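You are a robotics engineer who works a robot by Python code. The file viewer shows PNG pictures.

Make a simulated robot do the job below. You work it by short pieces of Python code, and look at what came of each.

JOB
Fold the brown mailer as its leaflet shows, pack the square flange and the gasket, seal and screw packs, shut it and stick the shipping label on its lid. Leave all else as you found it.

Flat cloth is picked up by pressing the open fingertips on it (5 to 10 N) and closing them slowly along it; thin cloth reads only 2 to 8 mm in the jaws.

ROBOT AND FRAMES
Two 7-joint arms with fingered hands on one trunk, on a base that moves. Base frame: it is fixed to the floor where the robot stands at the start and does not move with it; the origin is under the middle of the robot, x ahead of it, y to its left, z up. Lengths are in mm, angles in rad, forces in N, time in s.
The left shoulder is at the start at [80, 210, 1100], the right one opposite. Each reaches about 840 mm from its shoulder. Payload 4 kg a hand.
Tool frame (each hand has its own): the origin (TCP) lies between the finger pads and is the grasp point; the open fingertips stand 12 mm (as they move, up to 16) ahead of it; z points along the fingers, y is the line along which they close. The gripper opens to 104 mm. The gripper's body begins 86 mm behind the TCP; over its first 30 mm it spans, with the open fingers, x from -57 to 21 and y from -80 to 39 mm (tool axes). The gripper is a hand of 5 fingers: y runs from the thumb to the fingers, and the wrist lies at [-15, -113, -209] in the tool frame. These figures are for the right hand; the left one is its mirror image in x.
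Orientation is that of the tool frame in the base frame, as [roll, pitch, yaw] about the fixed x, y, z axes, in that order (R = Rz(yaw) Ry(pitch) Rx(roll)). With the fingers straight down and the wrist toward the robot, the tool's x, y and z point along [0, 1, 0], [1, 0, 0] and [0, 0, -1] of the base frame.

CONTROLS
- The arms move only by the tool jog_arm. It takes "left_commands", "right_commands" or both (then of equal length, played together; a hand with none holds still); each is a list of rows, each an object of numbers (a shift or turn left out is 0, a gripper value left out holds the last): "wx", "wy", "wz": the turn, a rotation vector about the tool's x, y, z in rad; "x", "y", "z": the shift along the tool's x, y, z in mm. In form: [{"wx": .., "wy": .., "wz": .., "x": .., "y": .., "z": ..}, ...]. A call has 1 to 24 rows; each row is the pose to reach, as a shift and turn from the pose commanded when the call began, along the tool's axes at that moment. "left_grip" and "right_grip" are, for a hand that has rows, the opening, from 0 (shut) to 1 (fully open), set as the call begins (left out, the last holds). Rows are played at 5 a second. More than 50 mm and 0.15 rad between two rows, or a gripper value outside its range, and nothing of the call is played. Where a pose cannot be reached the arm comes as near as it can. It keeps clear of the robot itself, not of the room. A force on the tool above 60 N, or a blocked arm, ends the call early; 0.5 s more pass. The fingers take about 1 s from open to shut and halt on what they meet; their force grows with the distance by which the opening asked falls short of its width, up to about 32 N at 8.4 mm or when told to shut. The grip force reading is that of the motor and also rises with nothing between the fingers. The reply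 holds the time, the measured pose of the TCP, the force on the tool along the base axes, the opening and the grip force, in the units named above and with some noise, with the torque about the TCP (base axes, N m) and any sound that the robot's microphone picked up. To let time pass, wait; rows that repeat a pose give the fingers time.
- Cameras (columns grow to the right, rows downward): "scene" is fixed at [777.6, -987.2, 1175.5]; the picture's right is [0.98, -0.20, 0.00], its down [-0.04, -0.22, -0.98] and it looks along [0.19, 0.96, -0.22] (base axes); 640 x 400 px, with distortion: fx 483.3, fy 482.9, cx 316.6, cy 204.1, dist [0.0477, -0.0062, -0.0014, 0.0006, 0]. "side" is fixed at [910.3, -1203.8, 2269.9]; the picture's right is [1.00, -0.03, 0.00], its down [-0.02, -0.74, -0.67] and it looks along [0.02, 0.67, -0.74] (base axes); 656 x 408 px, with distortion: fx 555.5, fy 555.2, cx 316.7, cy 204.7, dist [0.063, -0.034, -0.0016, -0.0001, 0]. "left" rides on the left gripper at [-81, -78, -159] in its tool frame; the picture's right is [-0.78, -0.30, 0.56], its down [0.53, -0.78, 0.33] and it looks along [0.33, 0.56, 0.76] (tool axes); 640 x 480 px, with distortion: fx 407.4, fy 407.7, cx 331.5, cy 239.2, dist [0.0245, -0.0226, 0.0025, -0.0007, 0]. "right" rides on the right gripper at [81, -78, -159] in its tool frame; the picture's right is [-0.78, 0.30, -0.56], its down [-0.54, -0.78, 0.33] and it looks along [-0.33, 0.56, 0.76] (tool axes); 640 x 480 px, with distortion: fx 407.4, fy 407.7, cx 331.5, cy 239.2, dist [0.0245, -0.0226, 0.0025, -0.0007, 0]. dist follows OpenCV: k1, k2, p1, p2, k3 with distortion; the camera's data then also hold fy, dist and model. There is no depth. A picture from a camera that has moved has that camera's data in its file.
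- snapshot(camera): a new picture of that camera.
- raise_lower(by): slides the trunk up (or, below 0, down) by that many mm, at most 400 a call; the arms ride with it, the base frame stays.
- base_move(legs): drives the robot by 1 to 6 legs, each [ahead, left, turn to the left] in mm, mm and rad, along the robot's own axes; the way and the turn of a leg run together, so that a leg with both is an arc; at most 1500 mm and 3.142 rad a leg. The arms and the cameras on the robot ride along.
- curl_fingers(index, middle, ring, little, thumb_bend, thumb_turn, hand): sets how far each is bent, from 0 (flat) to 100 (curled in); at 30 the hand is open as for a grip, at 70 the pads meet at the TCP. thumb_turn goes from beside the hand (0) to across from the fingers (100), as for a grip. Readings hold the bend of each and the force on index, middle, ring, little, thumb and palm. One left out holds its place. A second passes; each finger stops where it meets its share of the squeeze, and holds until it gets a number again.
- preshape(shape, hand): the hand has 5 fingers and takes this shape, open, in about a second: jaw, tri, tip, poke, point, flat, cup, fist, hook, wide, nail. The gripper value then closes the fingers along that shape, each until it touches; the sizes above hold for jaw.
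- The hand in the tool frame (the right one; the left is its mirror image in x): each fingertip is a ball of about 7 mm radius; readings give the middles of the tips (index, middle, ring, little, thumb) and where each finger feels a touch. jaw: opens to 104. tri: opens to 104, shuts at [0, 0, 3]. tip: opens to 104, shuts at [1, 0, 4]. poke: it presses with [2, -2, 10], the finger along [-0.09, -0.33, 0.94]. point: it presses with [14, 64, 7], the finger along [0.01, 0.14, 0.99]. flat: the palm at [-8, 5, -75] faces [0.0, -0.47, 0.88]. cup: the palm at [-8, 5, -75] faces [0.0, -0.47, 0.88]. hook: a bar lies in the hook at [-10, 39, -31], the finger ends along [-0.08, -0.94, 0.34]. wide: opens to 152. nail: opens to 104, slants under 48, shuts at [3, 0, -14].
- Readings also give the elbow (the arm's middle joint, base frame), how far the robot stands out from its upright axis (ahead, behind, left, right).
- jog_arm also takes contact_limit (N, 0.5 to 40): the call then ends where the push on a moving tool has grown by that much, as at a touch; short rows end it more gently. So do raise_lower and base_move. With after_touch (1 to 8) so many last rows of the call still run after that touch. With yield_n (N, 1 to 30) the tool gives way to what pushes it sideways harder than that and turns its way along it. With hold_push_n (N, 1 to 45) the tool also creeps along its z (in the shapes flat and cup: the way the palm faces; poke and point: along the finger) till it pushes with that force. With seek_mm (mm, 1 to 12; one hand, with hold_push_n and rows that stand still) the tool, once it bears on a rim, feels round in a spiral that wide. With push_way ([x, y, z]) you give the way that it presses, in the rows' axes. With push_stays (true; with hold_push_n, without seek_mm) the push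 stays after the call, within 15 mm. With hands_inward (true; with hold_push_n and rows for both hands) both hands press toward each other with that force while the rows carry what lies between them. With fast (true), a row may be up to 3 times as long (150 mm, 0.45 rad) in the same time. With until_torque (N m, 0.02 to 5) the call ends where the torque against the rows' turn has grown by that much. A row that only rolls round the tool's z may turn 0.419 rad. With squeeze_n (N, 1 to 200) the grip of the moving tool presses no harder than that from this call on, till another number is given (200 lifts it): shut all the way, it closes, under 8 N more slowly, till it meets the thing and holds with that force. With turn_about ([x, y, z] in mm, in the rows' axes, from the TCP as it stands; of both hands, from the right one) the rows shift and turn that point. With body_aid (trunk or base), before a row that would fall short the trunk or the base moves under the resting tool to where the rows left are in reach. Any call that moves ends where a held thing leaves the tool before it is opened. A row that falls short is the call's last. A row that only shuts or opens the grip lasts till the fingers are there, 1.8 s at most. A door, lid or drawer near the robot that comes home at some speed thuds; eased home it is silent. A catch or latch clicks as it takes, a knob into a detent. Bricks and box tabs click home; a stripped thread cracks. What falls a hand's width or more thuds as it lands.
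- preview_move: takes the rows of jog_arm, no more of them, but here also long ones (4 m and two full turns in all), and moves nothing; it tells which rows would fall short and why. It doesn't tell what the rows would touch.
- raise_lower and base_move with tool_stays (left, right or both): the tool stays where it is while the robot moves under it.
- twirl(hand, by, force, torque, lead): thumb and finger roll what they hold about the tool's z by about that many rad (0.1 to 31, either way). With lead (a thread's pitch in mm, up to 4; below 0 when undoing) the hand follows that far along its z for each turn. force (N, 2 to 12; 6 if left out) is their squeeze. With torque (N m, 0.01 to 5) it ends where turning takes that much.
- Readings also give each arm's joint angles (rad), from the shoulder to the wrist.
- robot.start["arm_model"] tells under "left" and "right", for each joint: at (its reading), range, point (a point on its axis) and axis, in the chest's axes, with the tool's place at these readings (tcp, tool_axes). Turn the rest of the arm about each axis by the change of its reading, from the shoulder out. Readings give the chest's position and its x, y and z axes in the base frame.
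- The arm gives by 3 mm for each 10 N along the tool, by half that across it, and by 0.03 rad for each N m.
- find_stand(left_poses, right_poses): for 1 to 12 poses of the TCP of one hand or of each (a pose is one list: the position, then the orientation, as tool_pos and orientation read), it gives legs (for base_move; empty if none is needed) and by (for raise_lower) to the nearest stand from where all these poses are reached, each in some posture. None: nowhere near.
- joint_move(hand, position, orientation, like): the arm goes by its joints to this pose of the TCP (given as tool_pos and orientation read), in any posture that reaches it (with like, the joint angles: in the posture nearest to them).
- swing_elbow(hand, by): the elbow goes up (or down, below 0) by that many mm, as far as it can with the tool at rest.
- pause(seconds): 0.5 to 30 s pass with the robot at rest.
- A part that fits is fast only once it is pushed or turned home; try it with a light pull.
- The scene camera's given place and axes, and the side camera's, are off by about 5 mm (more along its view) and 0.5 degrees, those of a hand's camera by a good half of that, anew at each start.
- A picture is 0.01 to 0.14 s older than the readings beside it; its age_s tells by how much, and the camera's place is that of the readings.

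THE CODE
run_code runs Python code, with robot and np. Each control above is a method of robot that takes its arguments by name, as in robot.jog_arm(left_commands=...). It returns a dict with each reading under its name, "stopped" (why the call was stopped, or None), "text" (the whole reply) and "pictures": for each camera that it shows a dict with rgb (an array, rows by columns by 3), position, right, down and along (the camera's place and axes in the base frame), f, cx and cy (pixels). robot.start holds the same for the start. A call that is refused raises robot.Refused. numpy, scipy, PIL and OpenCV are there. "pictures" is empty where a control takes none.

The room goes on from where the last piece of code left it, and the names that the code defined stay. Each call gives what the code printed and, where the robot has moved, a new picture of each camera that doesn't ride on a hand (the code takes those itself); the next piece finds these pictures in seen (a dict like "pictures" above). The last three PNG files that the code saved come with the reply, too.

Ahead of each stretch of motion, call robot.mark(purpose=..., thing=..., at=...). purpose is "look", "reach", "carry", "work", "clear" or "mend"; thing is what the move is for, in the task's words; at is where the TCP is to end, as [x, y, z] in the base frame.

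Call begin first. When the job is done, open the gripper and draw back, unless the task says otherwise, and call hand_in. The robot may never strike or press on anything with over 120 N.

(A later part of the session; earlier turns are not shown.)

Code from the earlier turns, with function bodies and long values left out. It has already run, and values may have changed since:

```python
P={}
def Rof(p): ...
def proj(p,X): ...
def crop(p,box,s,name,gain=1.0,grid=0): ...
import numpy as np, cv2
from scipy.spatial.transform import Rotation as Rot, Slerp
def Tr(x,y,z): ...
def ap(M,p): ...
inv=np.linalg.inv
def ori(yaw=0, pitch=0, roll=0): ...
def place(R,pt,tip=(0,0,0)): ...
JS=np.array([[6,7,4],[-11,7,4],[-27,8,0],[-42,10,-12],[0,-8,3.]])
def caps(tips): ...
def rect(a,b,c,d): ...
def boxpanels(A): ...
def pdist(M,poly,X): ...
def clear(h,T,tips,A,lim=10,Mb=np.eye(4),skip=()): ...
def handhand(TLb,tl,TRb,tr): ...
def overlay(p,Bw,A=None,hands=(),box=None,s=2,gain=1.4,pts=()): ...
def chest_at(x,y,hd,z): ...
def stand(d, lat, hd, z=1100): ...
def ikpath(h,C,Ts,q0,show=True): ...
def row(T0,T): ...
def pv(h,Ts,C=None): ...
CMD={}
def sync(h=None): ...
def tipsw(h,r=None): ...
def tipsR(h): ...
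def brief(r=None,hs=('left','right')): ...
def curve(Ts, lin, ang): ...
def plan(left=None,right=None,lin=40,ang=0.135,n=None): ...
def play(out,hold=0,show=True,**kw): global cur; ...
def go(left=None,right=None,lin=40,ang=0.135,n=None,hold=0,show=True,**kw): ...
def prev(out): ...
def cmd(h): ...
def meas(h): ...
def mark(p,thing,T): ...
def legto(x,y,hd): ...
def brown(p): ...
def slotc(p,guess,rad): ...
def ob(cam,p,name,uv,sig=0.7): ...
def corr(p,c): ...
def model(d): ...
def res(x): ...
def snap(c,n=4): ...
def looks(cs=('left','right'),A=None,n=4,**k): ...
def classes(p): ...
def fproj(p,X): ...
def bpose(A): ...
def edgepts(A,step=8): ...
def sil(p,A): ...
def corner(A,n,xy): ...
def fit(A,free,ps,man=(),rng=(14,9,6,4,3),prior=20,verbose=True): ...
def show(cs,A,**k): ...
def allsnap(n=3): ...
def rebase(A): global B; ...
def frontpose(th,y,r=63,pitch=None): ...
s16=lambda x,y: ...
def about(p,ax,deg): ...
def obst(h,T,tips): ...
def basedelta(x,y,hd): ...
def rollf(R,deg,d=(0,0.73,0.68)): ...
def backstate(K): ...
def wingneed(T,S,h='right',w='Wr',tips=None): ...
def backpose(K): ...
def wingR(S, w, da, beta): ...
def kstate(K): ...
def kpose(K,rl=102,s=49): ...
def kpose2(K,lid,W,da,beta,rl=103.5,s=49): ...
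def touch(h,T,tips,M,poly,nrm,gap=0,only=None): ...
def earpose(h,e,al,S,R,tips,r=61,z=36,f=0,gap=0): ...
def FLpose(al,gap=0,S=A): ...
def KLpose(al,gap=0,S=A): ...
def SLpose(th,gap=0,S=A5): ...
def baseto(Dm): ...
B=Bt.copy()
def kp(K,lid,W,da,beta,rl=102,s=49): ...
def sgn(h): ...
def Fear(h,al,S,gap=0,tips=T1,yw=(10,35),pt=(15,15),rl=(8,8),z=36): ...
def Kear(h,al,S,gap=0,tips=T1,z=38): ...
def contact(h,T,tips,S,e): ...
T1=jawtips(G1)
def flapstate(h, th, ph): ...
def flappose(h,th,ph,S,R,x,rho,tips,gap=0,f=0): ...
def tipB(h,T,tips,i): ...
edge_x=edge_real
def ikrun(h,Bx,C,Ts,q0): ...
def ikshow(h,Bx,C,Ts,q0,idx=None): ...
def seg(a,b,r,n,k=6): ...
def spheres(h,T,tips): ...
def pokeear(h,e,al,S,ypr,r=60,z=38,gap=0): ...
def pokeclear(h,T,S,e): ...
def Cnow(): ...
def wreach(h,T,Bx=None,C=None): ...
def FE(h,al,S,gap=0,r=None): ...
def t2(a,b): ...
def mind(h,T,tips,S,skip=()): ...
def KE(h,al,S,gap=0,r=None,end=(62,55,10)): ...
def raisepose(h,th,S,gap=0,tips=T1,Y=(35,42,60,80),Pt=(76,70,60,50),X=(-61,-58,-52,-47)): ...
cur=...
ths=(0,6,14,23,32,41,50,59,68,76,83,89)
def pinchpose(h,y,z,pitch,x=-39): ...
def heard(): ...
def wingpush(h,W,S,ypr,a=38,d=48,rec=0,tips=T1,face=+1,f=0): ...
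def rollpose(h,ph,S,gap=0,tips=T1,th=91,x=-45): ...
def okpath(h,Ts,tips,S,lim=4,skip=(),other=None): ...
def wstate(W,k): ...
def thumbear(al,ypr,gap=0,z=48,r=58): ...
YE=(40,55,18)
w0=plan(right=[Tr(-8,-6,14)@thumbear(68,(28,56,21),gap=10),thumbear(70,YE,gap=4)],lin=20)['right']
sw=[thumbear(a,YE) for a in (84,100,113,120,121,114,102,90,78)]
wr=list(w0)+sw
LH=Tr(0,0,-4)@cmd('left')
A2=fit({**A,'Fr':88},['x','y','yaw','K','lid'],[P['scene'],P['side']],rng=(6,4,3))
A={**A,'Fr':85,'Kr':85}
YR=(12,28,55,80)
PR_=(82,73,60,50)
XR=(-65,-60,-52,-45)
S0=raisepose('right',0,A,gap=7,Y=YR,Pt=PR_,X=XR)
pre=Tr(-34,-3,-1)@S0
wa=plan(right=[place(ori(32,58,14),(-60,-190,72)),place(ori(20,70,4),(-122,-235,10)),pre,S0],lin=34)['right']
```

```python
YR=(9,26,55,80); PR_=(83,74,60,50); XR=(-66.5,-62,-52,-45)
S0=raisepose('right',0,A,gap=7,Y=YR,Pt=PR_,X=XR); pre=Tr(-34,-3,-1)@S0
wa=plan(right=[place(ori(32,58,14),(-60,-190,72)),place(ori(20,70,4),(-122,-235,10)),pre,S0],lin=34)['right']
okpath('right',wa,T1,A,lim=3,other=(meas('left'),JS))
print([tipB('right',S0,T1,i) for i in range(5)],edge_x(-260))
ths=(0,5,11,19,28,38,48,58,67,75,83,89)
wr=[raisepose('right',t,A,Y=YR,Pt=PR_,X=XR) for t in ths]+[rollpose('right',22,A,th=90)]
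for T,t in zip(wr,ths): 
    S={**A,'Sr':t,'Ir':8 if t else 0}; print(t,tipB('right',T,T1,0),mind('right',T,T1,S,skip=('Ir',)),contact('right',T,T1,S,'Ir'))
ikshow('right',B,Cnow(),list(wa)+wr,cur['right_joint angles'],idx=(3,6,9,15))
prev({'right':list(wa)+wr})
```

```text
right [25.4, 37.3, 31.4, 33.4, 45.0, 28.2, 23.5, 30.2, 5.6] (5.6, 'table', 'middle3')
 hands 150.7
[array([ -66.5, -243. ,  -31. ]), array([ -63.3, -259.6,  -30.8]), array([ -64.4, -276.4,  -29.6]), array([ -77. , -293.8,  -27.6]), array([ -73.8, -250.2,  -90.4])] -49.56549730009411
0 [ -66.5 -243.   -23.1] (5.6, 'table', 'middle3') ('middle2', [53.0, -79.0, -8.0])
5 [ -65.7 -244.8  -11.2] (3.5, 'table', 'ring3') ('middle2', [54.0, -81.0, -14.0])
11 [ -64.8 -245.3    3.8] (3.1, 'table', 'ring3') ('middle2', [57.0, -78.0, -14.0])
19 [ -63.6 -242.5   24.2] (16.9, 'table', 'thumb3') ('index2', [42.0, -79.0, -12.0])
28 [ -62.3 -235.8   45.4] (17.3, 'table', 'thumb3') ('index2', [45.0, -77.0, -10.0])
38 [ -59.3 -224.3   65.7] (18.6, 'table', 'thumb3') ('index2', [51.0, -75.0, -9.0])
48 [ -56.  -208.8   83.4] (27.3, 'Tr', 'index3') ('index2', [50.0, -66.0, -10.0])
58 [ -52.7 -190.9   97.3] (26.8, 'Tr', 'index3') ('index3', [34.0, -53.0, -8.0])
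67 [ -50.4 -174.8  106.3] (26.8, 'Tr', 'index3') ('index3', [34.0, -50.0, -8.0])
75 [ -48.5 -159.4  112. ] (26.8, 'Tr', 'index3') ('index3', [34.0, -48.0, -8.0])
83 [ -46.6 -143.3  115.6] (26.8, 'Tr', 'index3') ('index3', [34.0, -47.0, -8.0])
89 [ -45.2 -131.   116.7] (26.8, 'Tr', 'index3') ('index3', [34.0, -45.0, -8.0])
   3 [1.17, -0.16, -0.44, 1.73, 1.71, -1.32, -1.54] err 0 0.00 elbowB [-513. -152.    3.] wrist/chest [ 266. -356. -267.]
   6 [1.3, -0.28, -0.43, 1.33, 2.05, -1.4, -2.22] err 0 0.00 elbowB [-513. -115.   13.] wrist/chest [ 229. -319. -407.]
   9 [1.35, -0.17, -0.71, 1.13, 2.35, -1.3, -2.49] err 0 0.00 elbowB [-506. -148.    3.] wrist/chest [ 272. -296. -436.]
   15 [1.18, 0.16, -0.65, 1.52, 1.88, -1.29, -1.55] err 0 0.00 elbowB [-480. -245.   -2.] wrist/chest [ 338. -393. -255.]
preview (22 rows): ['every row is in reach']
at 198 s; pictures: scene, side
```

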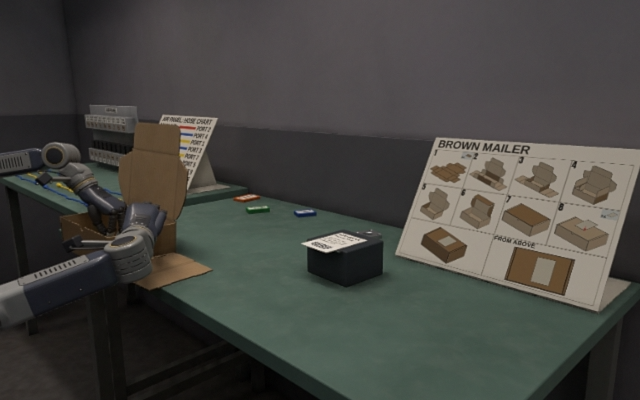

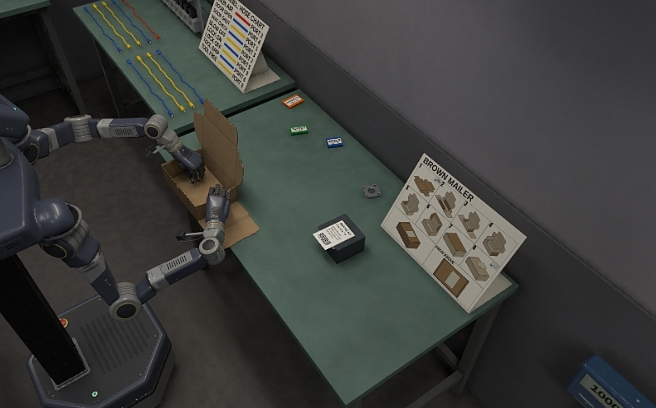

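```python
mark('reach','right side wall of the mailer',S0)
play({'right':wa})
assert cur['stopped'] is None and np.abs(cur['right_force']).max()<3
mark('work','right side wall of the mailer',wr[-1])
play({'right':wr})
allsnap(4)
A2=fit({**A,'Sr':88,'Ir':20},['x','y','yaw','K','lid'],[P['scene'],P['side']],rng=(9,6,4,3))
show(['scene','side','right'],A2)
```

```text
t 200.8 stopped: None []
  left tcp [-0.6 50.4 11. ] ypr [-58.   -0.1   0. ] cmd-meas [ -1.2   1.3 -12. ] F [ 1.5 -2.2 23.4] w 0.0 ff [0.1, 0.0, 0.0, 0.0, 0.0, 0.0]
    tips [[-6.4, 48.6, 9.1], [10.1, 54.2, 8.2], [24.6, 62.4, 10.2], [38.4, 67.2, 23.5], [1.7, 49.6, 12.5]] elbow [-250.  371.  166.] q [0.58, 1.13, -1.32, 1.41, 1.26, -1.1, -0.28]
  right tcp [ -70.8 -246.1  -61.3] ypr [ 9.  83.2 -0. ] cmd-meas [-1.9 -3.9  1.4] F [0.2 0.3 0.2] w 46.0 ff [0.0, 0.0, 0.0, 0.0, 0.0, 0.1]
    tips [[-64.5, -238.6, -33.4], [-61.6, -255.5, -31.7], [-62.8, -272.4, -32.1], [-72.0, -288.7, -27.7], [-71.9, -245.9, -92.6]] elbow [-503. -152.    4.] q [1.34, -0.15, -0.72, 1.08, 2.39, -1.32, -2.54]
  note: ["right joints allow a turn about the tool's z of: [2.443, -1.047]"]
Traceback (most recent call last):
  File "code114", line 5, in <module>
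    play({'right':wr})
    ~~~~^^^^^^^^^^^^^^
Refused: row 6 steps farther than a row can; nothing moved
at 201 s; pictures: scene, side
```

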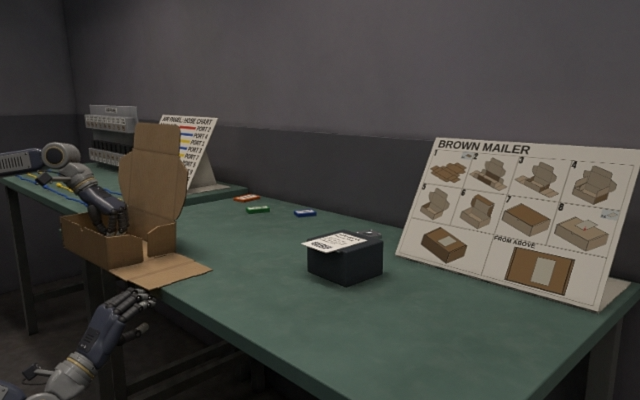

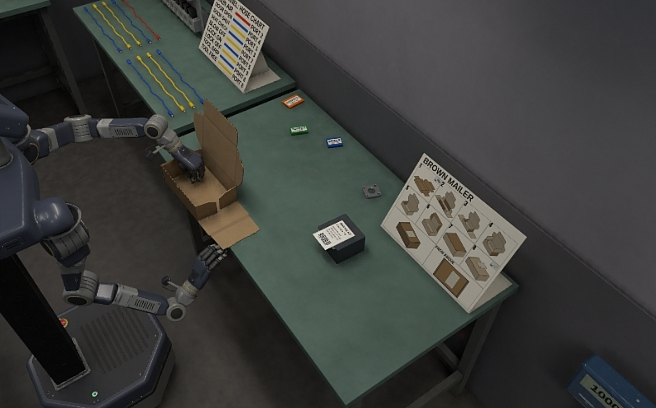

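```python
ths=(0,6,13,21,29,36,43,50,57,65,73,81,89)
wr=[Tr(-2.0*(t<15),0,0)@raisepose('right',t,A,Y=YR,Pt=PR_,X=XR) for t in ths]+[rollpose('right',22,A,th=90)]
def steps(h,Ts):
    Ts=[cmd(h)]+list(Ts); return max(np.linalg.norm(a[:3,3]-b[:3,3]) for a,b in zip(Ts,Ts[1:])),max(Rot.from_matrix(a[:3,:3].T@b[:3,:3]).magnitude() for a,b in zip(Ts,Ts[1:]))
print(steps('right',wr))
play({'right':wr})
allsnap(4)
A2=fit({**A,'Sr':88,'Ir':20},['x','y','yaw','K','lid'],[P['scene'],P['side']],rng=(9,6,4,3))
show(['scene','side','right'],A2)
```

```text
(np.float64(21.31513511464687), 0.134436014466037)
t 204.1 stopped: None []
  left tcp [-0.5 50.3 10.9] ypr [-58.   -0.2   0.1] cmd-meas [ -1.3   1.4 -11.9] F [ 0.8 -0.4 23.7] w 0.0 ff [0.0, 0.0, 0.0, 0.0, 0.0, 0.1]
    tips [[-6.3, 48.5, 9.0], [10.1, 54.2, 8.1], [24.7, 62.4, 10.1], [38.5, 67.2, 23.4], [1.8, 49.6, 12.4]] elbow [-247.  372.  167.] q [0.58, 1.13, -1.32, 1.42, 1.26, -1.1, -0.27]
  right tcp [ -42.8 -143.2   97.7] ypr [83.3 49.4 -0.4] cmd-meas [ 1.1  1.1 -0.9] F [-0.9 -2.8  0.1] w 45.2 ff [2.6, 0.0, 0.1, 0.1, 0.0, 0.0]
    tips [[-45.9, -121.5, 116.4], [-29.5, -122.0, 118.2], [-13.5, -127.4, 120.0], [0.2, -136.3, 130.2], [-45.3, -161.4, 72.3]] elbow [-346. -362.   74.] q [0.77, 0.78, -0.76, 1.17, 2.02, -1.55, -1.38]
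  note: ["right joints allow a turn about the tool's z of: [4.189, -1.745]"]
fit {'x': '1.4(0.7)', 'y': '0.6(0.5)', 'yaw': '0.1(0.1)', 'K': '85.4(0.8)', 'lid': '-4.8(1.0)'} n [74, 176] med 0.59
at 204 s; pictures: scene, side, a.png, b.png, c.png
```

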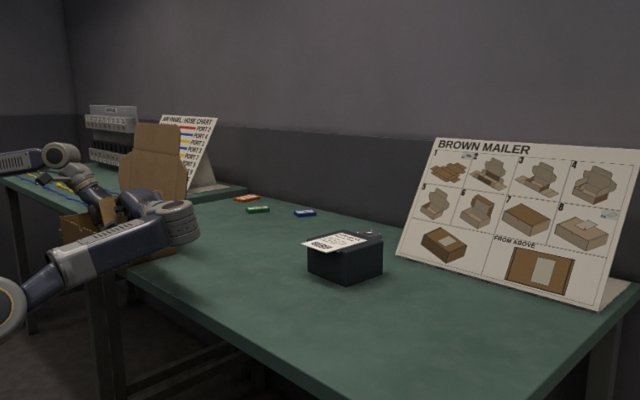

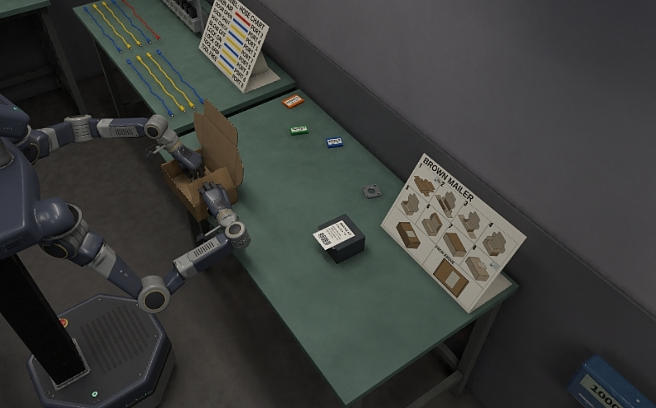

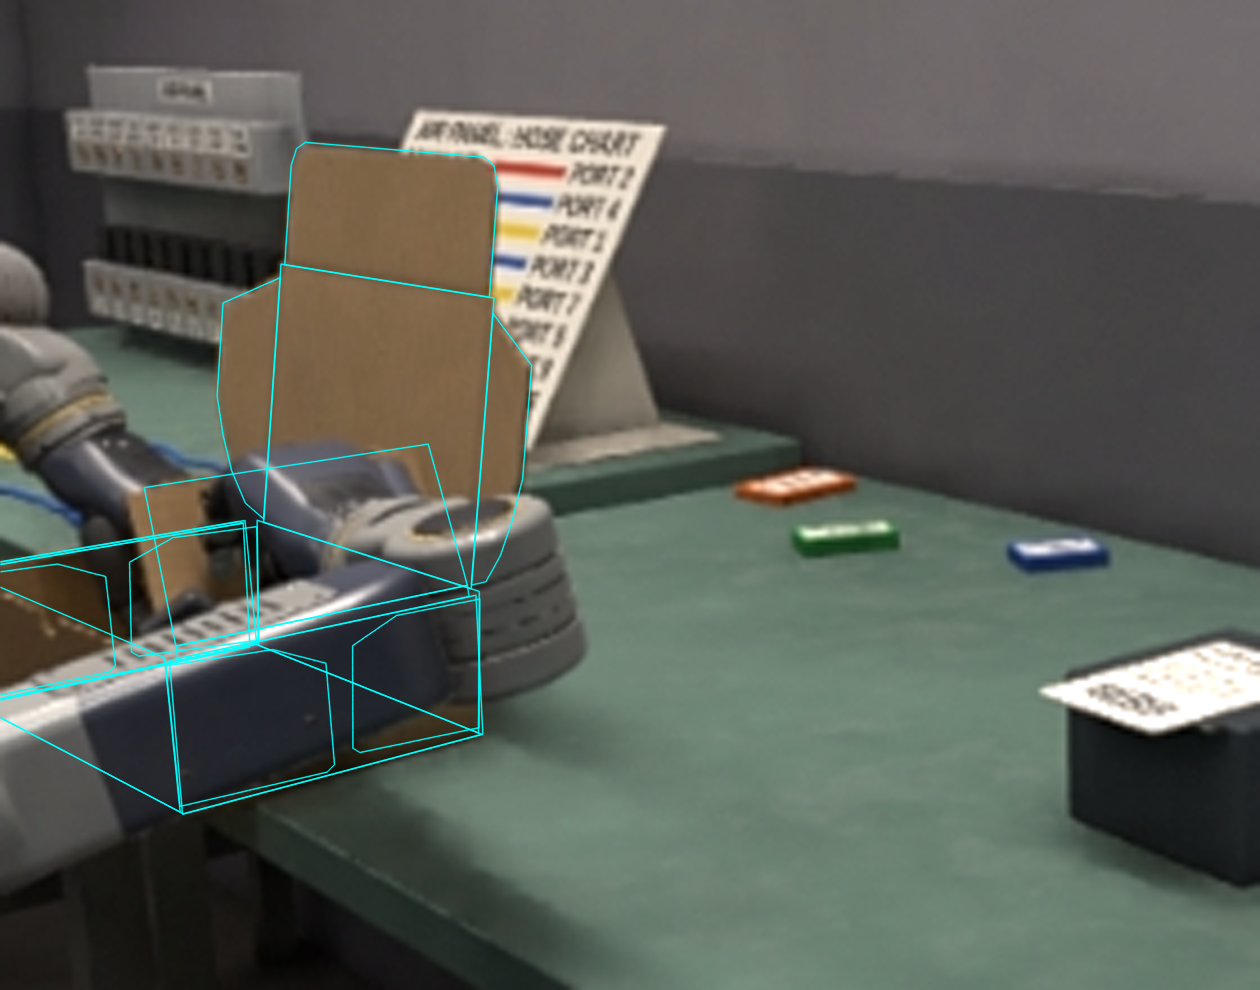

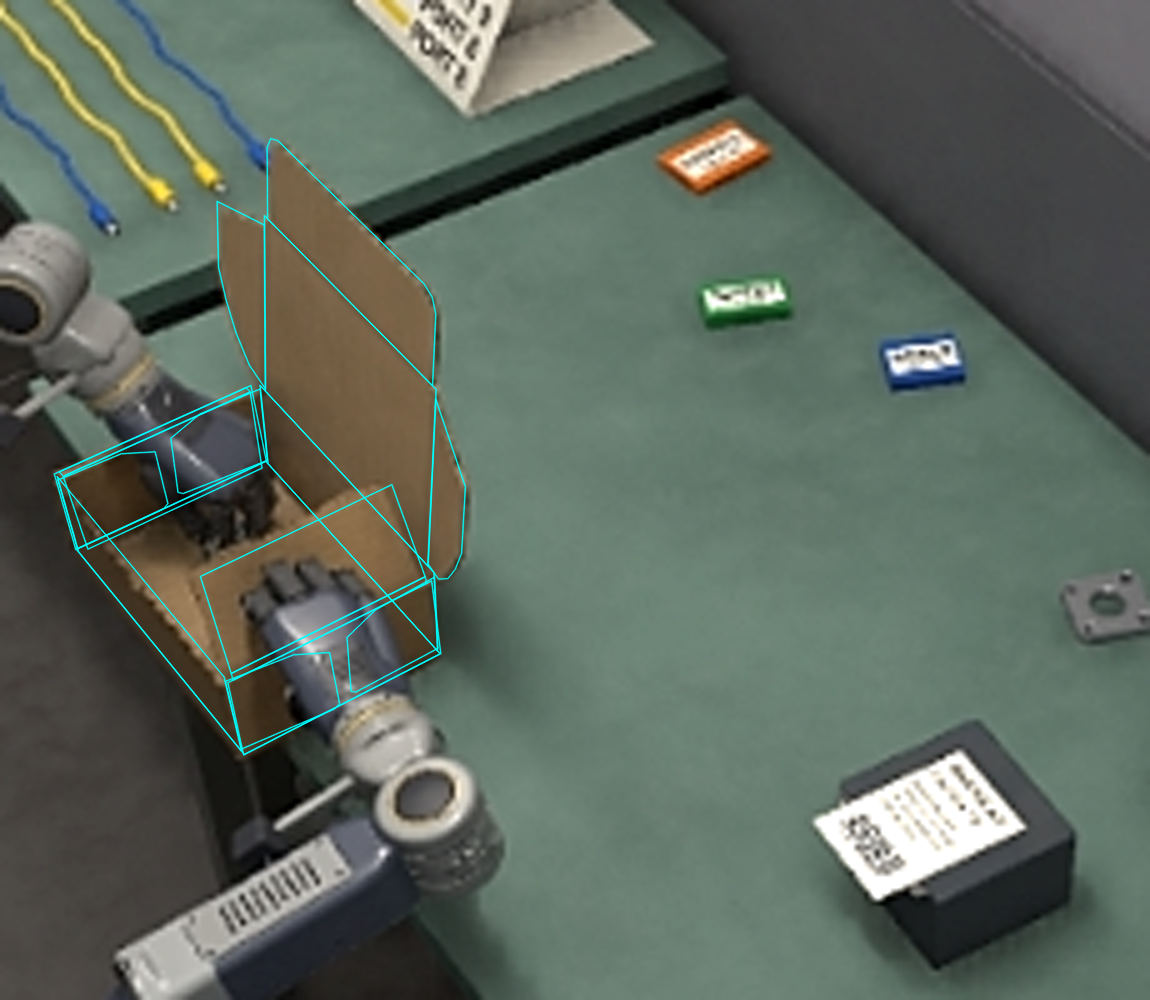

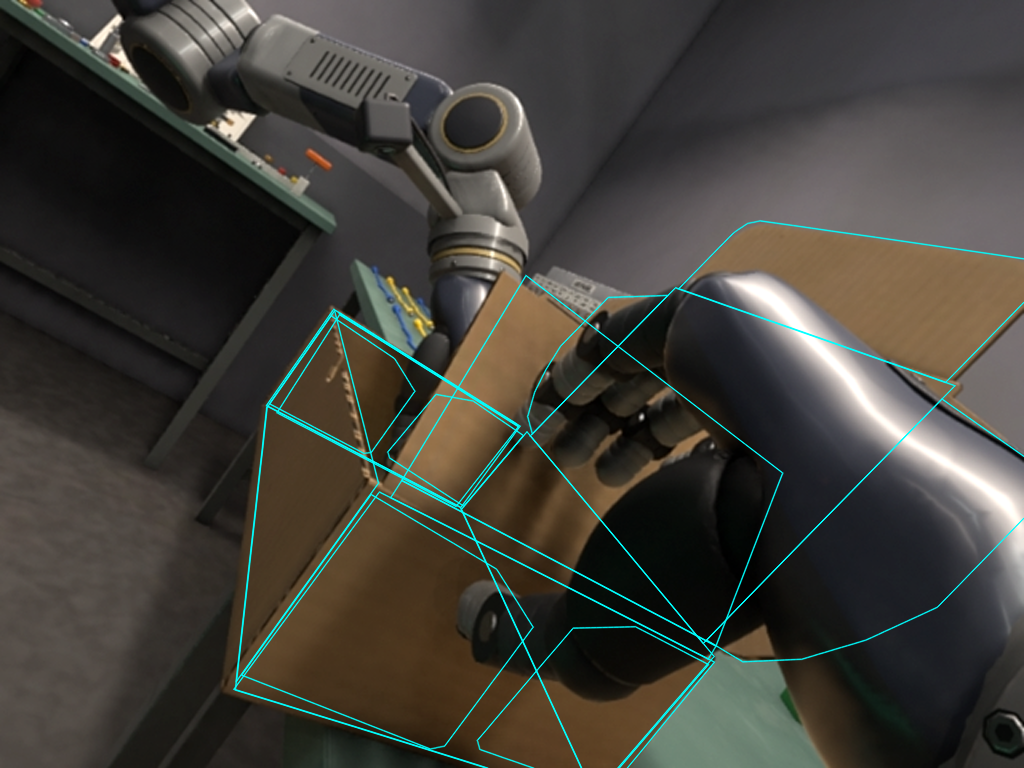

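```python
A=rebase({**A2,'x':A2['x']-1.0})
phs=(34,47,60,73,86,98,109,120)
wr=[rollpose('right',p,A) for p in phs]
print(steps('right',wr),min(handhand(meas('left'),JS,T,T1) for T in wr))
print(min(mind('left',meas('left'),JS,{**A,'Sr':90,'Ir':p},skip=('base','Il','Sl','Tl','Fl','Kl','K','lid','F'))[0:2] for p in (70,90,110)))
mark('work','right inner wall of the mailer',pinchpose('right',123,44,2))
play({'right':wr})
assert cur['stopped'] is None and max(cur['right_finger forces'])<7 and np.abs(cur['right_force']).max()<9
go(right=[pinchpose('right',113,50.5,16)],n=2,right_grip=0.32,squeeze_n=200)
assert max(cur['right_finger forces'])<9
go(right=[pinchpose('right',117,46,6.5)],n=2,right_grip=0.207)
allsnap(3)
A2=fit({**A,'Sr':89,'Ir':152,'Fr':90,'Kr':90},['x','y','yaw','K','lid'],[P['scene'],P['side']],rng=(6,4,3))
show(['side','left','right'],A2)
```

```text
(np.float64(10.747770272707754), 0.059034916367955284) (83.4, 'palm', 'ring2')
(1.2, 'table')
t 206.2 stopped: None []
  left tcp [-0.9 49.7 10.9] ypr [-58.1  -0.1  -0.1] cmd-meas [ -1.3   1.4 -11.9] F [-0.2 -2.5 24.5] w 0.0 ff [0.1, 0.0, 0.0, 0.0, 0.1, 0.1]
    tips [[-6.7, 47.9, 9.0], [9.8, 53.5, 8.1], [24.4, 61.7, 10.1], [38.2, 66.4, 23.3], [1.5, 48.9, 12.4]] elbow [-250.  375.  166.] q [0.58, 1.13, -1.32, 1.41, 1.26, -1.1, -0.27]
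  right tcp [ -38.4 -110.2   60. ] ypr [90.5 28.1 -0.3] cmd-meas [-0.6 -1.  -3.8] F [-0.2 -2.   4. ] w 46.5 ff [2.0, 1.0, 0.0, 0.0, 1.2, 0.0]
    tips [[-44.4, -82.0, 70.8], [-27.6, -81.7, 71.0], [-11.4, -84.0, 73.8], [3.2, -86.9, 85.9], [-38.6, -136.5, 43.0]] elbow [-308. -365.  112.] q [0.66, 0.93, -0.91, 1.17, 1.82, -1.53, -1.31]
  note: ["right joints allow a turn about the tool's z of: [4.014, -1.745]"]
t 207.1 stopped: None []
  left tcp [-0.9 49.7 10.9] ypr [-58.1  -0.1  -0.1] cmd-meas [ -1.3   1.4 -11.9] F [-0.2 -1.5 23.7] w 0.0 ff [0.0, 0.0, 0.0, 0.0, 0.0, 0.0]
    tips [[-6.7, 47.9, 9.0], [9.8, 53.5, 8.1], [24.4, 61.7, 10.1], [38.2, 66.4, 23.3], [1.5, 48.9, 12.4]] elbow [-250.  375.  166.] q [0.58, 1.13, -1.32, 1.42, 1.26, -1.1, -0.27]
  right tcp [ -38.8 -111.6   52.7] ypr [90.2 15.9 -0.3] cmd-meas [-0.2 -1.4 -2.2] F [ 1.4 -2.2  4. ] w 39.1 ff [2.6, 0.8, 0.1, 0.0, 2.6, 0.0]
    tips [[-44.6, -85.7, 57.4], [-27.6, -84.5, 56.1], [-12.5, -87.4, 59.9], [4.0, -90.5, 71.0], [-38.6, -135.6, 42.3]] elbow [-294. -375.  132.] q [0.65, 1.02, -1.0, 1.24, 1.71, -1.5, -1.18]
  note: ["right joints allow a turn about the tool's z of: [3.84, -1.92]"]
t 208.3 stopped: None []
  left tcp [-0.9 49.7 10.9] ypr [-58.1  -0.1  -0.1] cmd-meas [ -1.3   1.4 -11.9] F [ 0.9 -1.3 24. ] w 0.0 ff [0.0, 0.0, 0.2, 0.0, 0.1, 0.0]
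    tips [[-6.7, 47.9, 9.0], [9.8, 53.5, 8.1], [24.4, 61.7, 10.1], [38.2, 66.4, 23.3], [1.5, 48.9, 12.4]] elbow [-250.  375.  166.] q [0.58, 1.13, -1.32, 1.42, 1.26, -1.1, -0.27]
  right tcp [ -41.1 -115.3   48.2] ypr [90.2  6.6  0.1] cmd-meas [ 2.1 -1.7 -2.2] F [1.1 0.1 3.4] w 32.7 ff [2.8, 0.6, 0.0, 0.0, 2.1, 0.0]
    tips [[-47.4, -93.1, 47.9], [-30.2, -91.6, 47.5], [-14.3, -92.0, 51.2], [1.3, -96.2, 62.2], [-41.3, -137.1, 43.5]] elbow [-281. -375.  149.] q [0.62, 1.08, -1.05, 1.26, 1.62, -1.52, -1.09]
  note: ["right joints allow a turn about the tool's z of: [3.84, -1.92]"]
fit {'x': '-1.0(0.6)', 'y': '-1.0(0.5)', 'yaw': '-0.4(0.1)', 'K': '86.0(0.6)', 'lid': '-5.3(0.8)'} n [74, 156] med 0.61
at 210 s; pictures: scene, side, a.png, b.png, c.png
```

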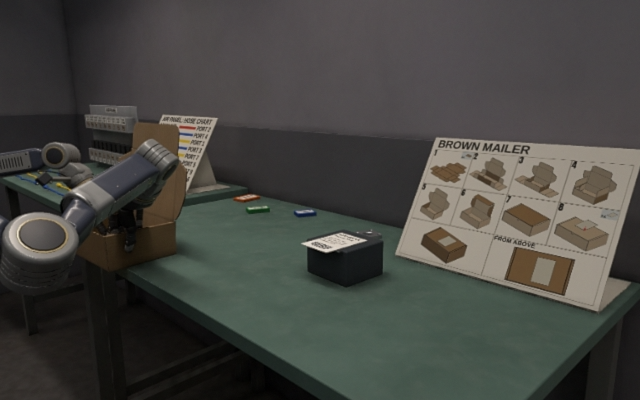

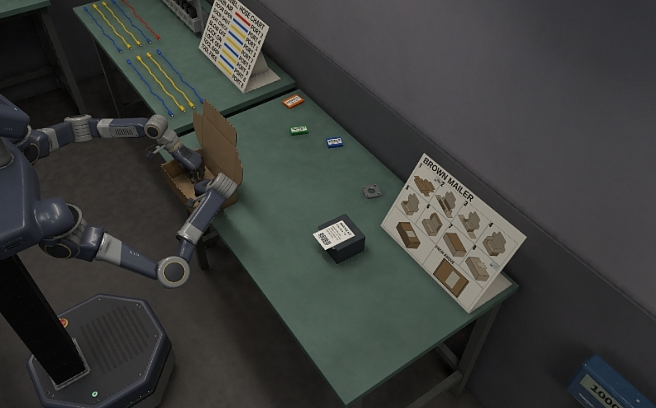

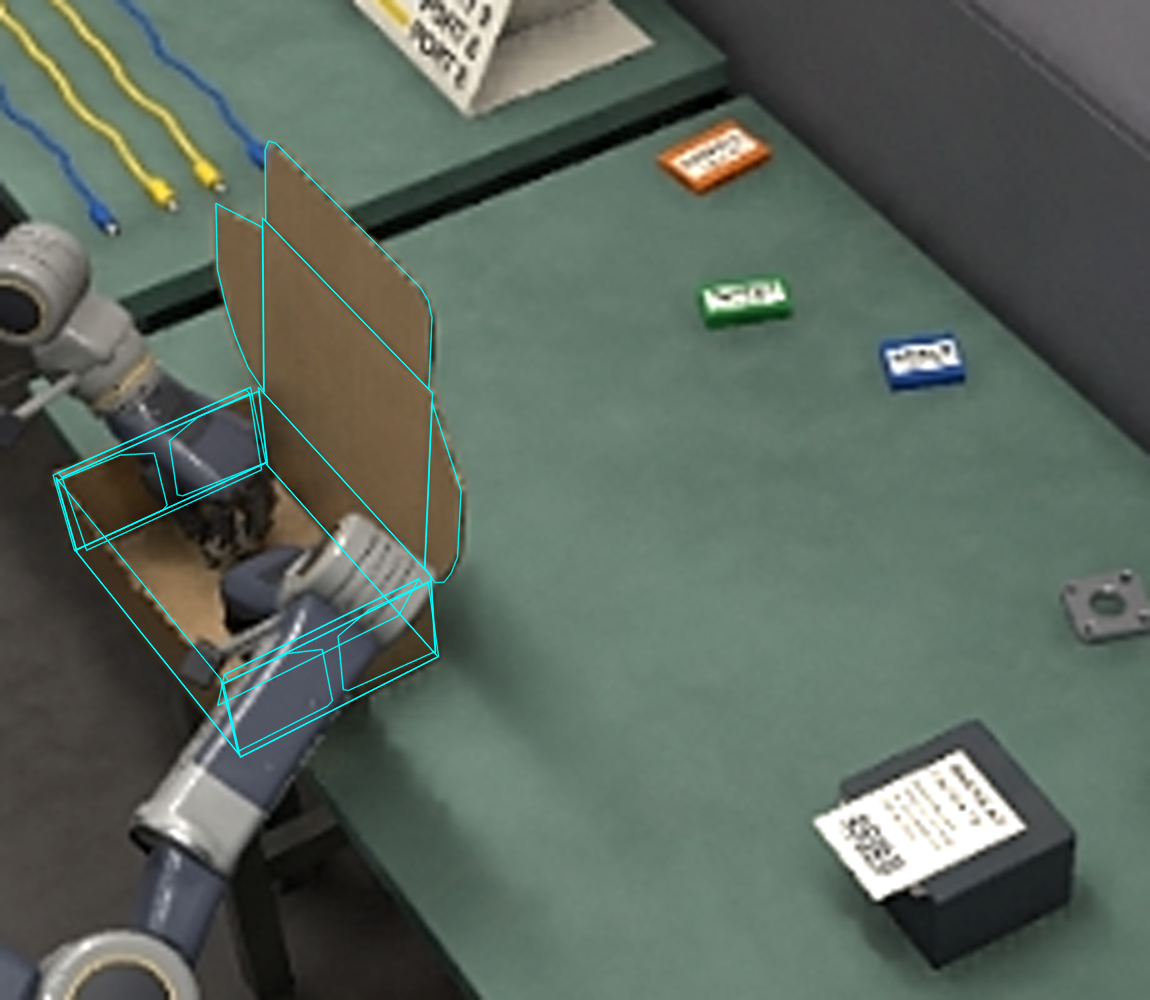

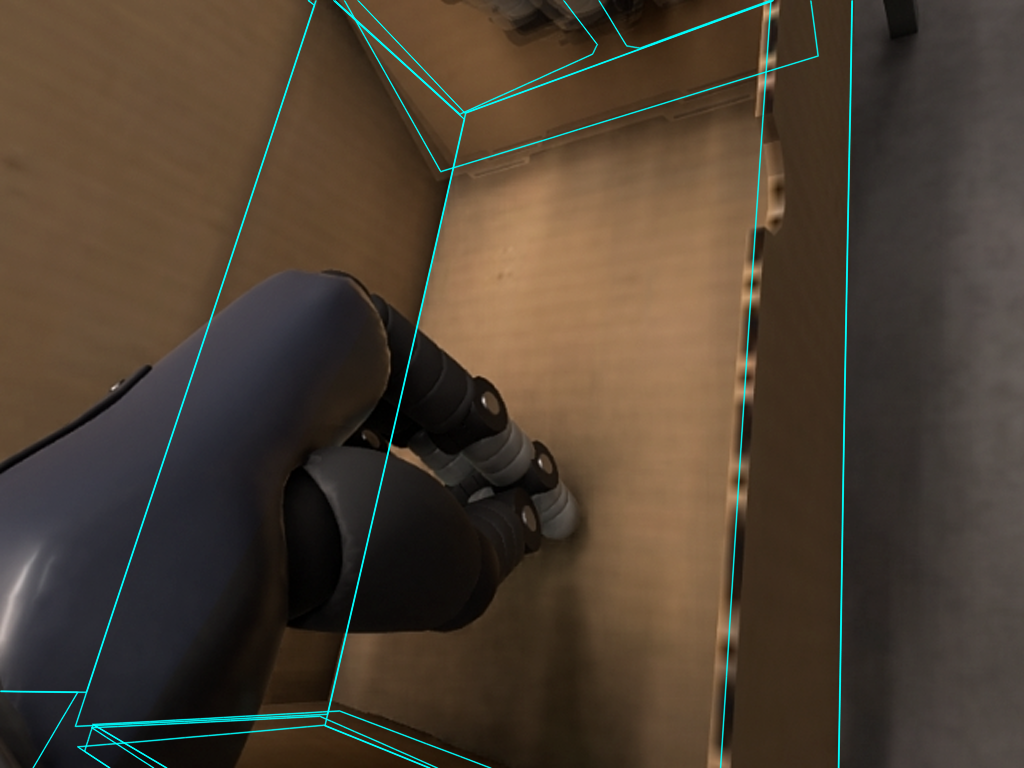

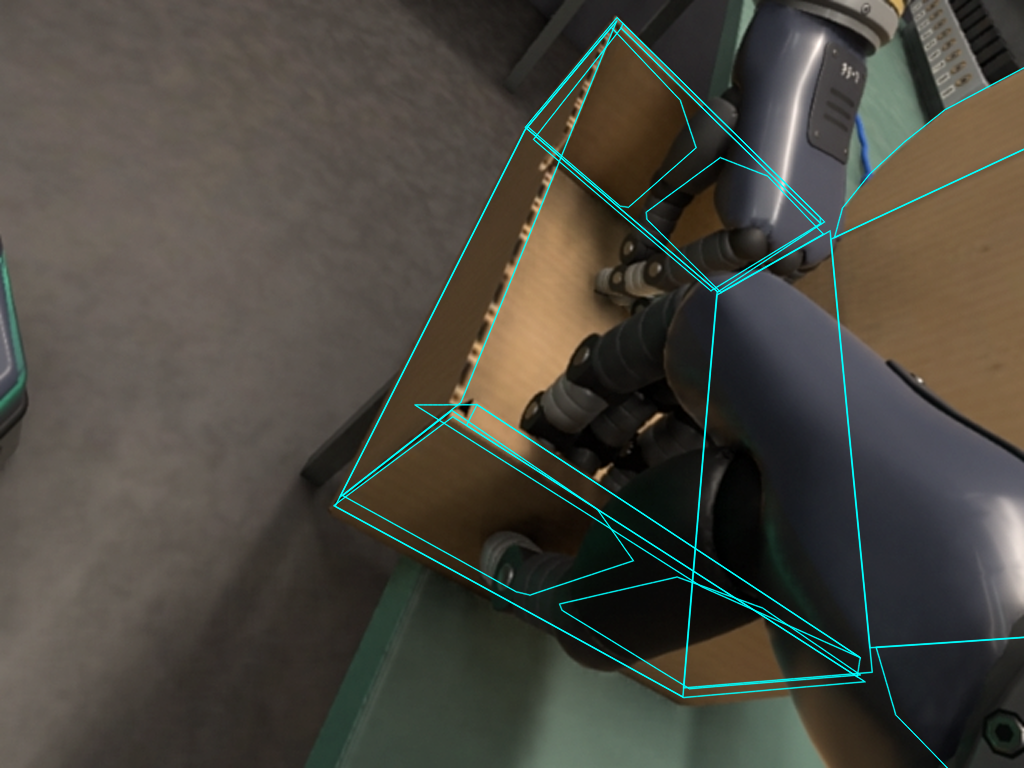

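```python
go(right=[pinchpose('right',121,44,3)],n=3,hold=4,right_grip=0.0,squeeze_n=200)
th_=np.array(tipsw('right'))[4]; th_=ap(inv(B),th_) if th_[2]>500 else th_; print(th_)
c0=cmd('right')
wr=[about(th_,[1,0,0],a)@c0 for a in (3,7,11,15,15,15,15)]
play({'right':wr}); print(cur['right_grip_force'])
allsnap(3)
crop(P['left'],(270,0,490,130),5,'a.png',gain=2.0,grid=20)
```

```text
t 211.4 stopped: None []
  left tcp [-0.8 49.8 10.9] ypr [-58.1  -0.2   0.1] cmd-meas [ -1.4   1.3 -11.9] F [ 0.6 -0.3 24.2] w 0.0 ff [0.0, 0.0, 0.0, 0.0, 0.0, 0.1]
    tips [[-6.6, 47.9, 9.0], [9.9, 53.6, 8.1], [24.5, 61.8, 10.1], [38.2, 66.5, 23.4], [1.6, 49.0, 12.4]] elbow [-250.  375.  166.] q [0.58, 1.13, -1.32, 1.41, 1.26, -1.1, -0.27]
  right tcp [ -39.7 -121.9   47.3] ypr [89.9  2.9 -0.3] cmd-meas [ 0.7  0.9 -3.3] F [-0.5 -4.3  4.8] w 16.0 ff [14.0, 6.1, 2.0, 0.1, 25.3, 0.0]
    tips [[-45.3, -107.8, 44.8], [-28.5, -106.8, 45.2], [-12.9, -107.8, 49.4], [2.2, -108.2, 60.6], [-39.8, -134.9, 45.4]] elbow [-277. -377.  155.] q [0.61, 1.11, -1.07, 1.28, 1.58, -1.53, -1.06]
  note: ["right joints allow a turn about the tool's z of: [3.84, -1.92]"]
[ -39.8 -134.9   45.4]
t 213.1 stopped: None []
  left tcp [-0.9 50.5 10.7] ypr [-58.2  -0.4   0.2] cmd-meas [ -1.3   0.6 -11.7] F [-0.2  1.8 23.6] w 0.0 ff [0.0, 0.1, 0.0, 0.0, 0.0, 0.0]
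    tips [[-6.7, 48.7, 8.8], [9.8, 54.3, 7.9], [24.4, 62.4, 10.0], [38.1, 67.1, 23.3], [1.4, 49.7, 12.2]] elbow [-250.  371.  166.] q [0.58, 1.13, -1.32, 1.42, 1.26, -1.1, -0.27]
  right tcp [ -38.8 -124.7   46.7] ypr [90.3 17.4 -0.1] cmd-meas [-0.2  3.6  0.9] F [-3.3 -7.6 -0.3] w 9.0 ff [12.7, 4.3, 2.1, 2.9, 29.9, 0.0]
    tips [[-45.9, -115.0, 46.7], [-28.4, -113.7, 47.1], [-11.2, -114.3, 50.8], [3.7, -114.8, 62.0], [-39.8, -133.1, 42.9]] elbow [-299. -379.  128.] q [0.67, 1.0, -1.0, 1.21, 1.72, -1.52, -1.23]
  note: ["right joints allow a turn about the tool's z of: [3.84, -1.92]"]
31.5
at 213 s; pictures: scene, side, a.png
```

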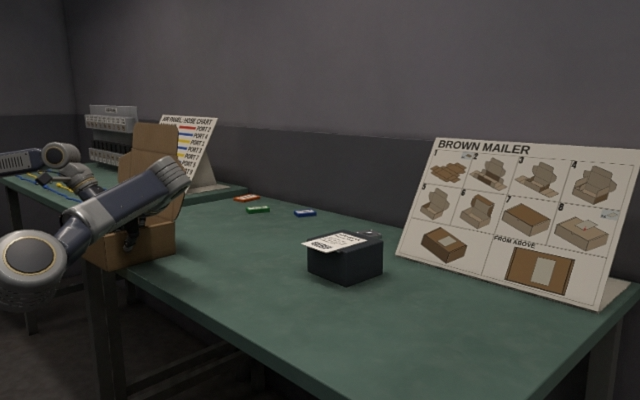

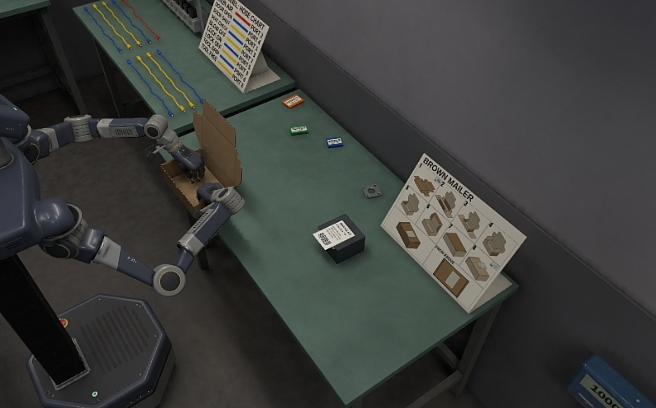

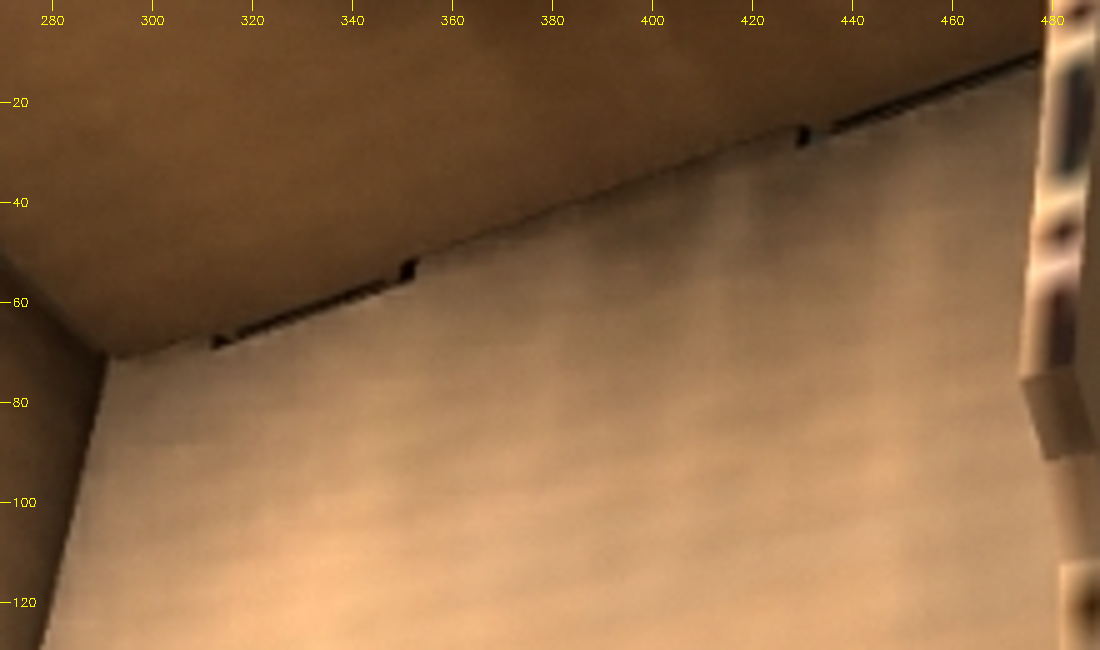

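```python
c0=cmd('right'); th_=np.array([-39.8,-133,43.])
wr=[Tr(0,-dy,-dz)@about(th_,[1,0,0],-a)@c0 for a,dz,dy in ((5,1,1),(11,2,2),(16,3,2),(20,4,2),(20,4,2))]
play({'right':wr})
allsnap(4)
crop(P['left'],(270,0,490,130),5,'a.png',gain=2.0,grid=20)
```

```text
t 214.3 stopped: None [('heard', 'click, click')]
  left tcp [-1.  50.5 10.8] ypr [-58.1  -0.3   0.2] cmd-meas [ -1.2   0.6 -11.8] F [ 1.   0.4 23.2] w 0.0 ff [0.0, 0.0, 0.1, 0.0, 0.1, 0.0]
    tips [[-6.8, 48.7, 8.9], [9.7, 54.4, 8.0], [24.3, 62.5, 10.1], [38.0, 67.2, 23.4], [1.4, 49.8, 12.3]] elbow [-252.  373.  165.] q [0.58, 1.13, -1.32, 1.41, 1.26, -1.1, -0.28]
  right tcp [ -40.8 -123.4   44.5] ypr [90.1 -2.  -0.3] cmd-meas [ 1.8  1.2 -5.2] F [-4.3 -5.1 11.6] w 9.9 ff [15.1, 5.7, 2.3, 0.0, 27.8, 0.0]
    tips [[-47.4, -114.7, 42.0], [-31.0, -115.1, 42.4], [-13.6, -114.3, 46.3], [2.7, -109.7, 56.9], [-40.7, -132.3, 44.2]] elbow [-269. -380.  165.] q [0.6, 1.15, -1.12, 1.29, 1.55, -1.53, -1.02]
  note: ["right joints allow a turn about the tool's z of: [2.269, -1.92]", 'heard: click, click']
at 214 s; pictures: scene, side, a.png
```

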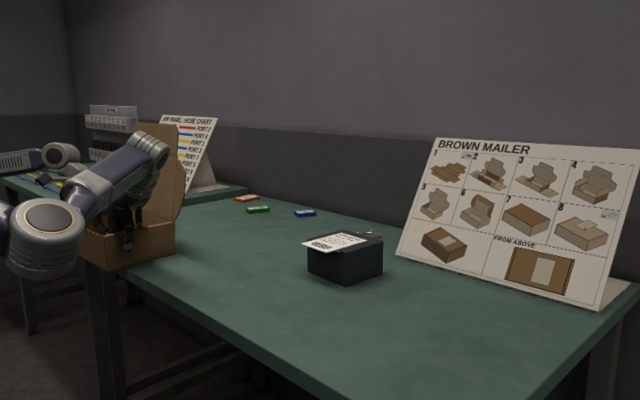

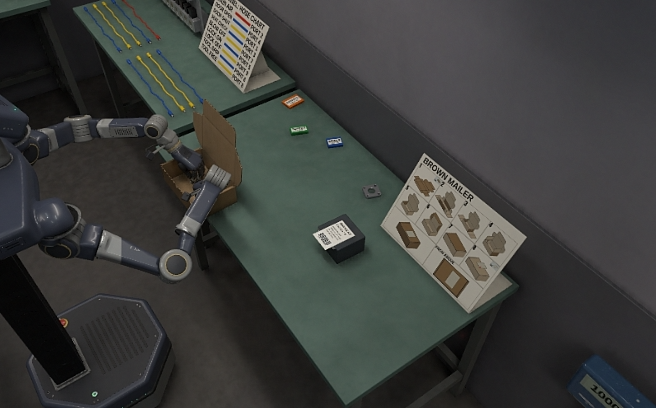

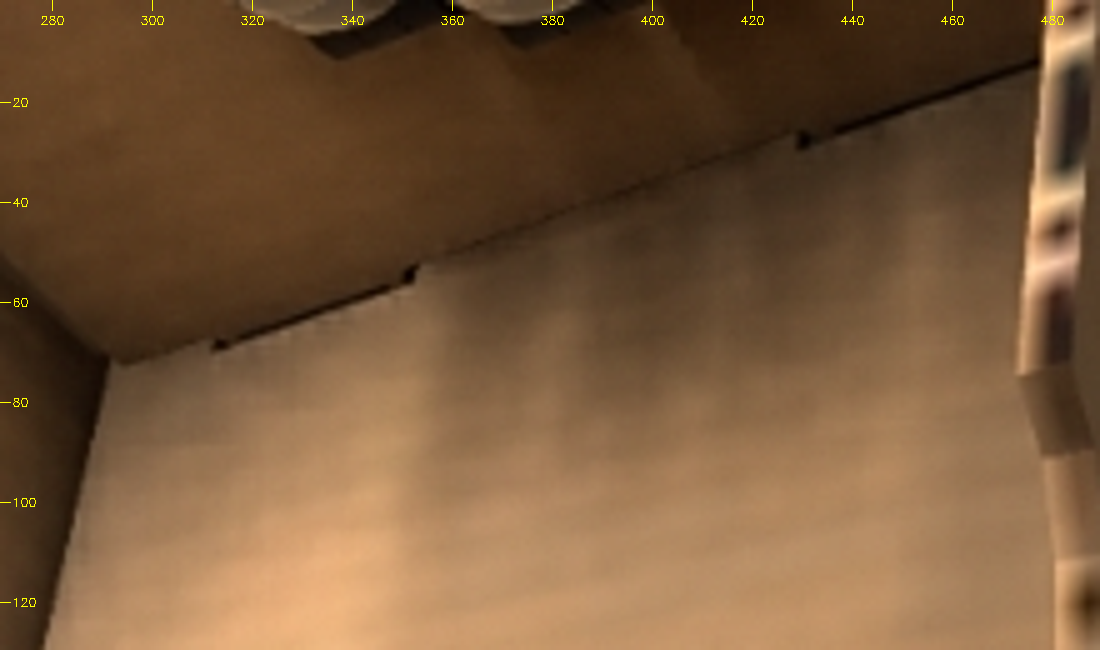

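```python
A={**A,'Sr':90,'Ir':180,'Fr':90,'Kr':90,'F':88}
allsnap(5)
A2=fit(A,['x','y','yaw','K','lid','tuck'],[P['scene'],P['side']],rng=(6,4,3))
A=rebase(A2); print(A)
M,_=boxpanels(A)['tuck']; print(M.round(2))
def tuckpose(S,pitch,y=-70,s=54,yaw=0):
    M,_=boxpanels(S)['tuck']; return place(ori(yaw,pitch,0),ap(M,[s,y*np.sign(M[1,1]),0]),[0,0,3])
base_={**A,'tuck':0}
TG=tuckpose(base_,4); print(TG[:3,3])
seqT=[(8,2,12),(18,4,20),(28,4,28),(38,3,36),(48,2,44),(58,1,52),(68,0,60),(78,0,68),(88,0,75),(98,0,82),(106,0,86)]
TT=[tuckpose({**A,'tuck':T,'lid':A['lid']+dl},p) for T,dl,p in seqT]
m0=meas('right')
Rw=[Tr(0,0,52)@m0,place(ori(60,4,0),(-10,-130,200)),place(ori(20,4,0),(40,-95,318)),Tr(2,0,42)@TG,TG]
wa=plan(right=Rw,lin=45)['right']; print(len(wa))
print([mind('right',T,T1,A)[0] for T in wa]); print([handhand(meas('left'),JS,T,T1)[0] for T in list(wa)+TT])
print([mind('right',T,JS,{**A,'tuck':t,'lid':A['lid']+dl},skip=('tuck',)) for T,(t,dl,p) in zip(TT,seqT)])
ikshow('right',B,Cnow(),list(wa)+TT,cur['right_joint angles'],idx=(4,8,len(wa)-1,len(wa)+3,len(wa)+10))
print(pv('right',[B@T for T in list(wa)[::2]+[TG]+TT])['text'])
show(['scene'],A)
```

```text
fit {'x': '-0.8(0.6)', 'y': '-0.8(0.4)', 'yaw': '-0.9(0.1)', 'K': '88.4(0.6)', 'lid': '-8.8(0.9)', 'tuck': '2.6(0.9)'} n [83, 213] med 0.65
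{'F': 88, 'z': 1, 'K': np.float64(88.38274197281586), 'lid': np.float64(-8.821351957543232), 'Wr': np.float64(14.693572082995857), 'Fr': 90, 'Kr': 90, 'Fl': 90, 'Kl': 90, 'Sl': 90, 'Il': 180, 'Sr': 90, 'Ir': 180, 'tuck': np.float64(2.6078598657676055)}
[[  0.1   0.   -1.  109.6]
 [  0.    1.    0.    0. ]
 [  1.    0.    0.1 227.4]
 [  0.    0.    0.    1. ]]
[119.1 -70.  283.5]
15
[18.5, 34.8, 56.7, 64.2, 56.3, 50.4, 52.3, 49.9, 48.0, 46.0, 41.9, 25.3, 17.7, 27.2, 18.6]
[78.6, 91.9, 104.2, 118.9, 130.6, 145.3, 162.6, 181.9, 199.6, 211.2, 216.2, 218.2, 220.0, 222.3, 194.6, 180.6, 162.9, 146.1, 129.7, 114.4, 95.2, 66.4, 40.3, 22.7, 17.2, 21.8]
[(44.1, 'lid', 'thumb3'), (44.6, 'lid', 'thumb3'), (44.9, 'lid', 'thumb3'), (45.0, 'lid', 'thumb3'), (45.2, 'lid', 'thumb3'), (45.3, 'lid', 'thumb3'), (45.5, 'lid', 'thumb3'), (45.3, 'lid', 'index3'), (44.9, 'lid', 'index3'), (44.3, 'lid', 'thumb3'), (41.6, 'F', 'wrist')]
   4 [0.63, 1.37, -0.96, 1.39, 1.56, -1.5, -0.47] err 0 0.00 elbowB [-257. -403.  226.] wrist/chest [ 501. -239.   90.]
   8 [0.55, 1.64, -0.94, 1.36, 1.39, -1.49, 0.13] err 0 0.00 elbowB [-234. -388.  307.] wrist/chest [ 477. -192.  188.]
   14 [0.17, 1.8, -1.2, 0.9, 1.06, -1.45, 0.68] err 0 0.00 elbowB [-194. -286.  359.] wrist/chest [547. -75. 187.]
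   18 [0.46, 1.67, -1.37, 1.68, 0.5, -1.31, 1.28] err 0 0.00 elbowB [-223. -369.  325.] wrist/chest [413. -77.  83.]
   25 [0.46, 1.28, -1.95, 1.62, -0.97, -1.52, 2.02] err 0 0.00 elbowB [-230. -362.  218.] wrist/chest [ 391.  -77. -174.]
every row is in reach
right fingertips at the last pose, as now bent (base frame): [[612.0, 200.0, 1027.0], [622.0, 186.0, 1028.0], [628.0, 170.0, 1028.0], [628.0, 150.0, 1033.0], [614.0, 193.0, 1010.0]]
at 214 s; pictures: scene, side, a.png
```

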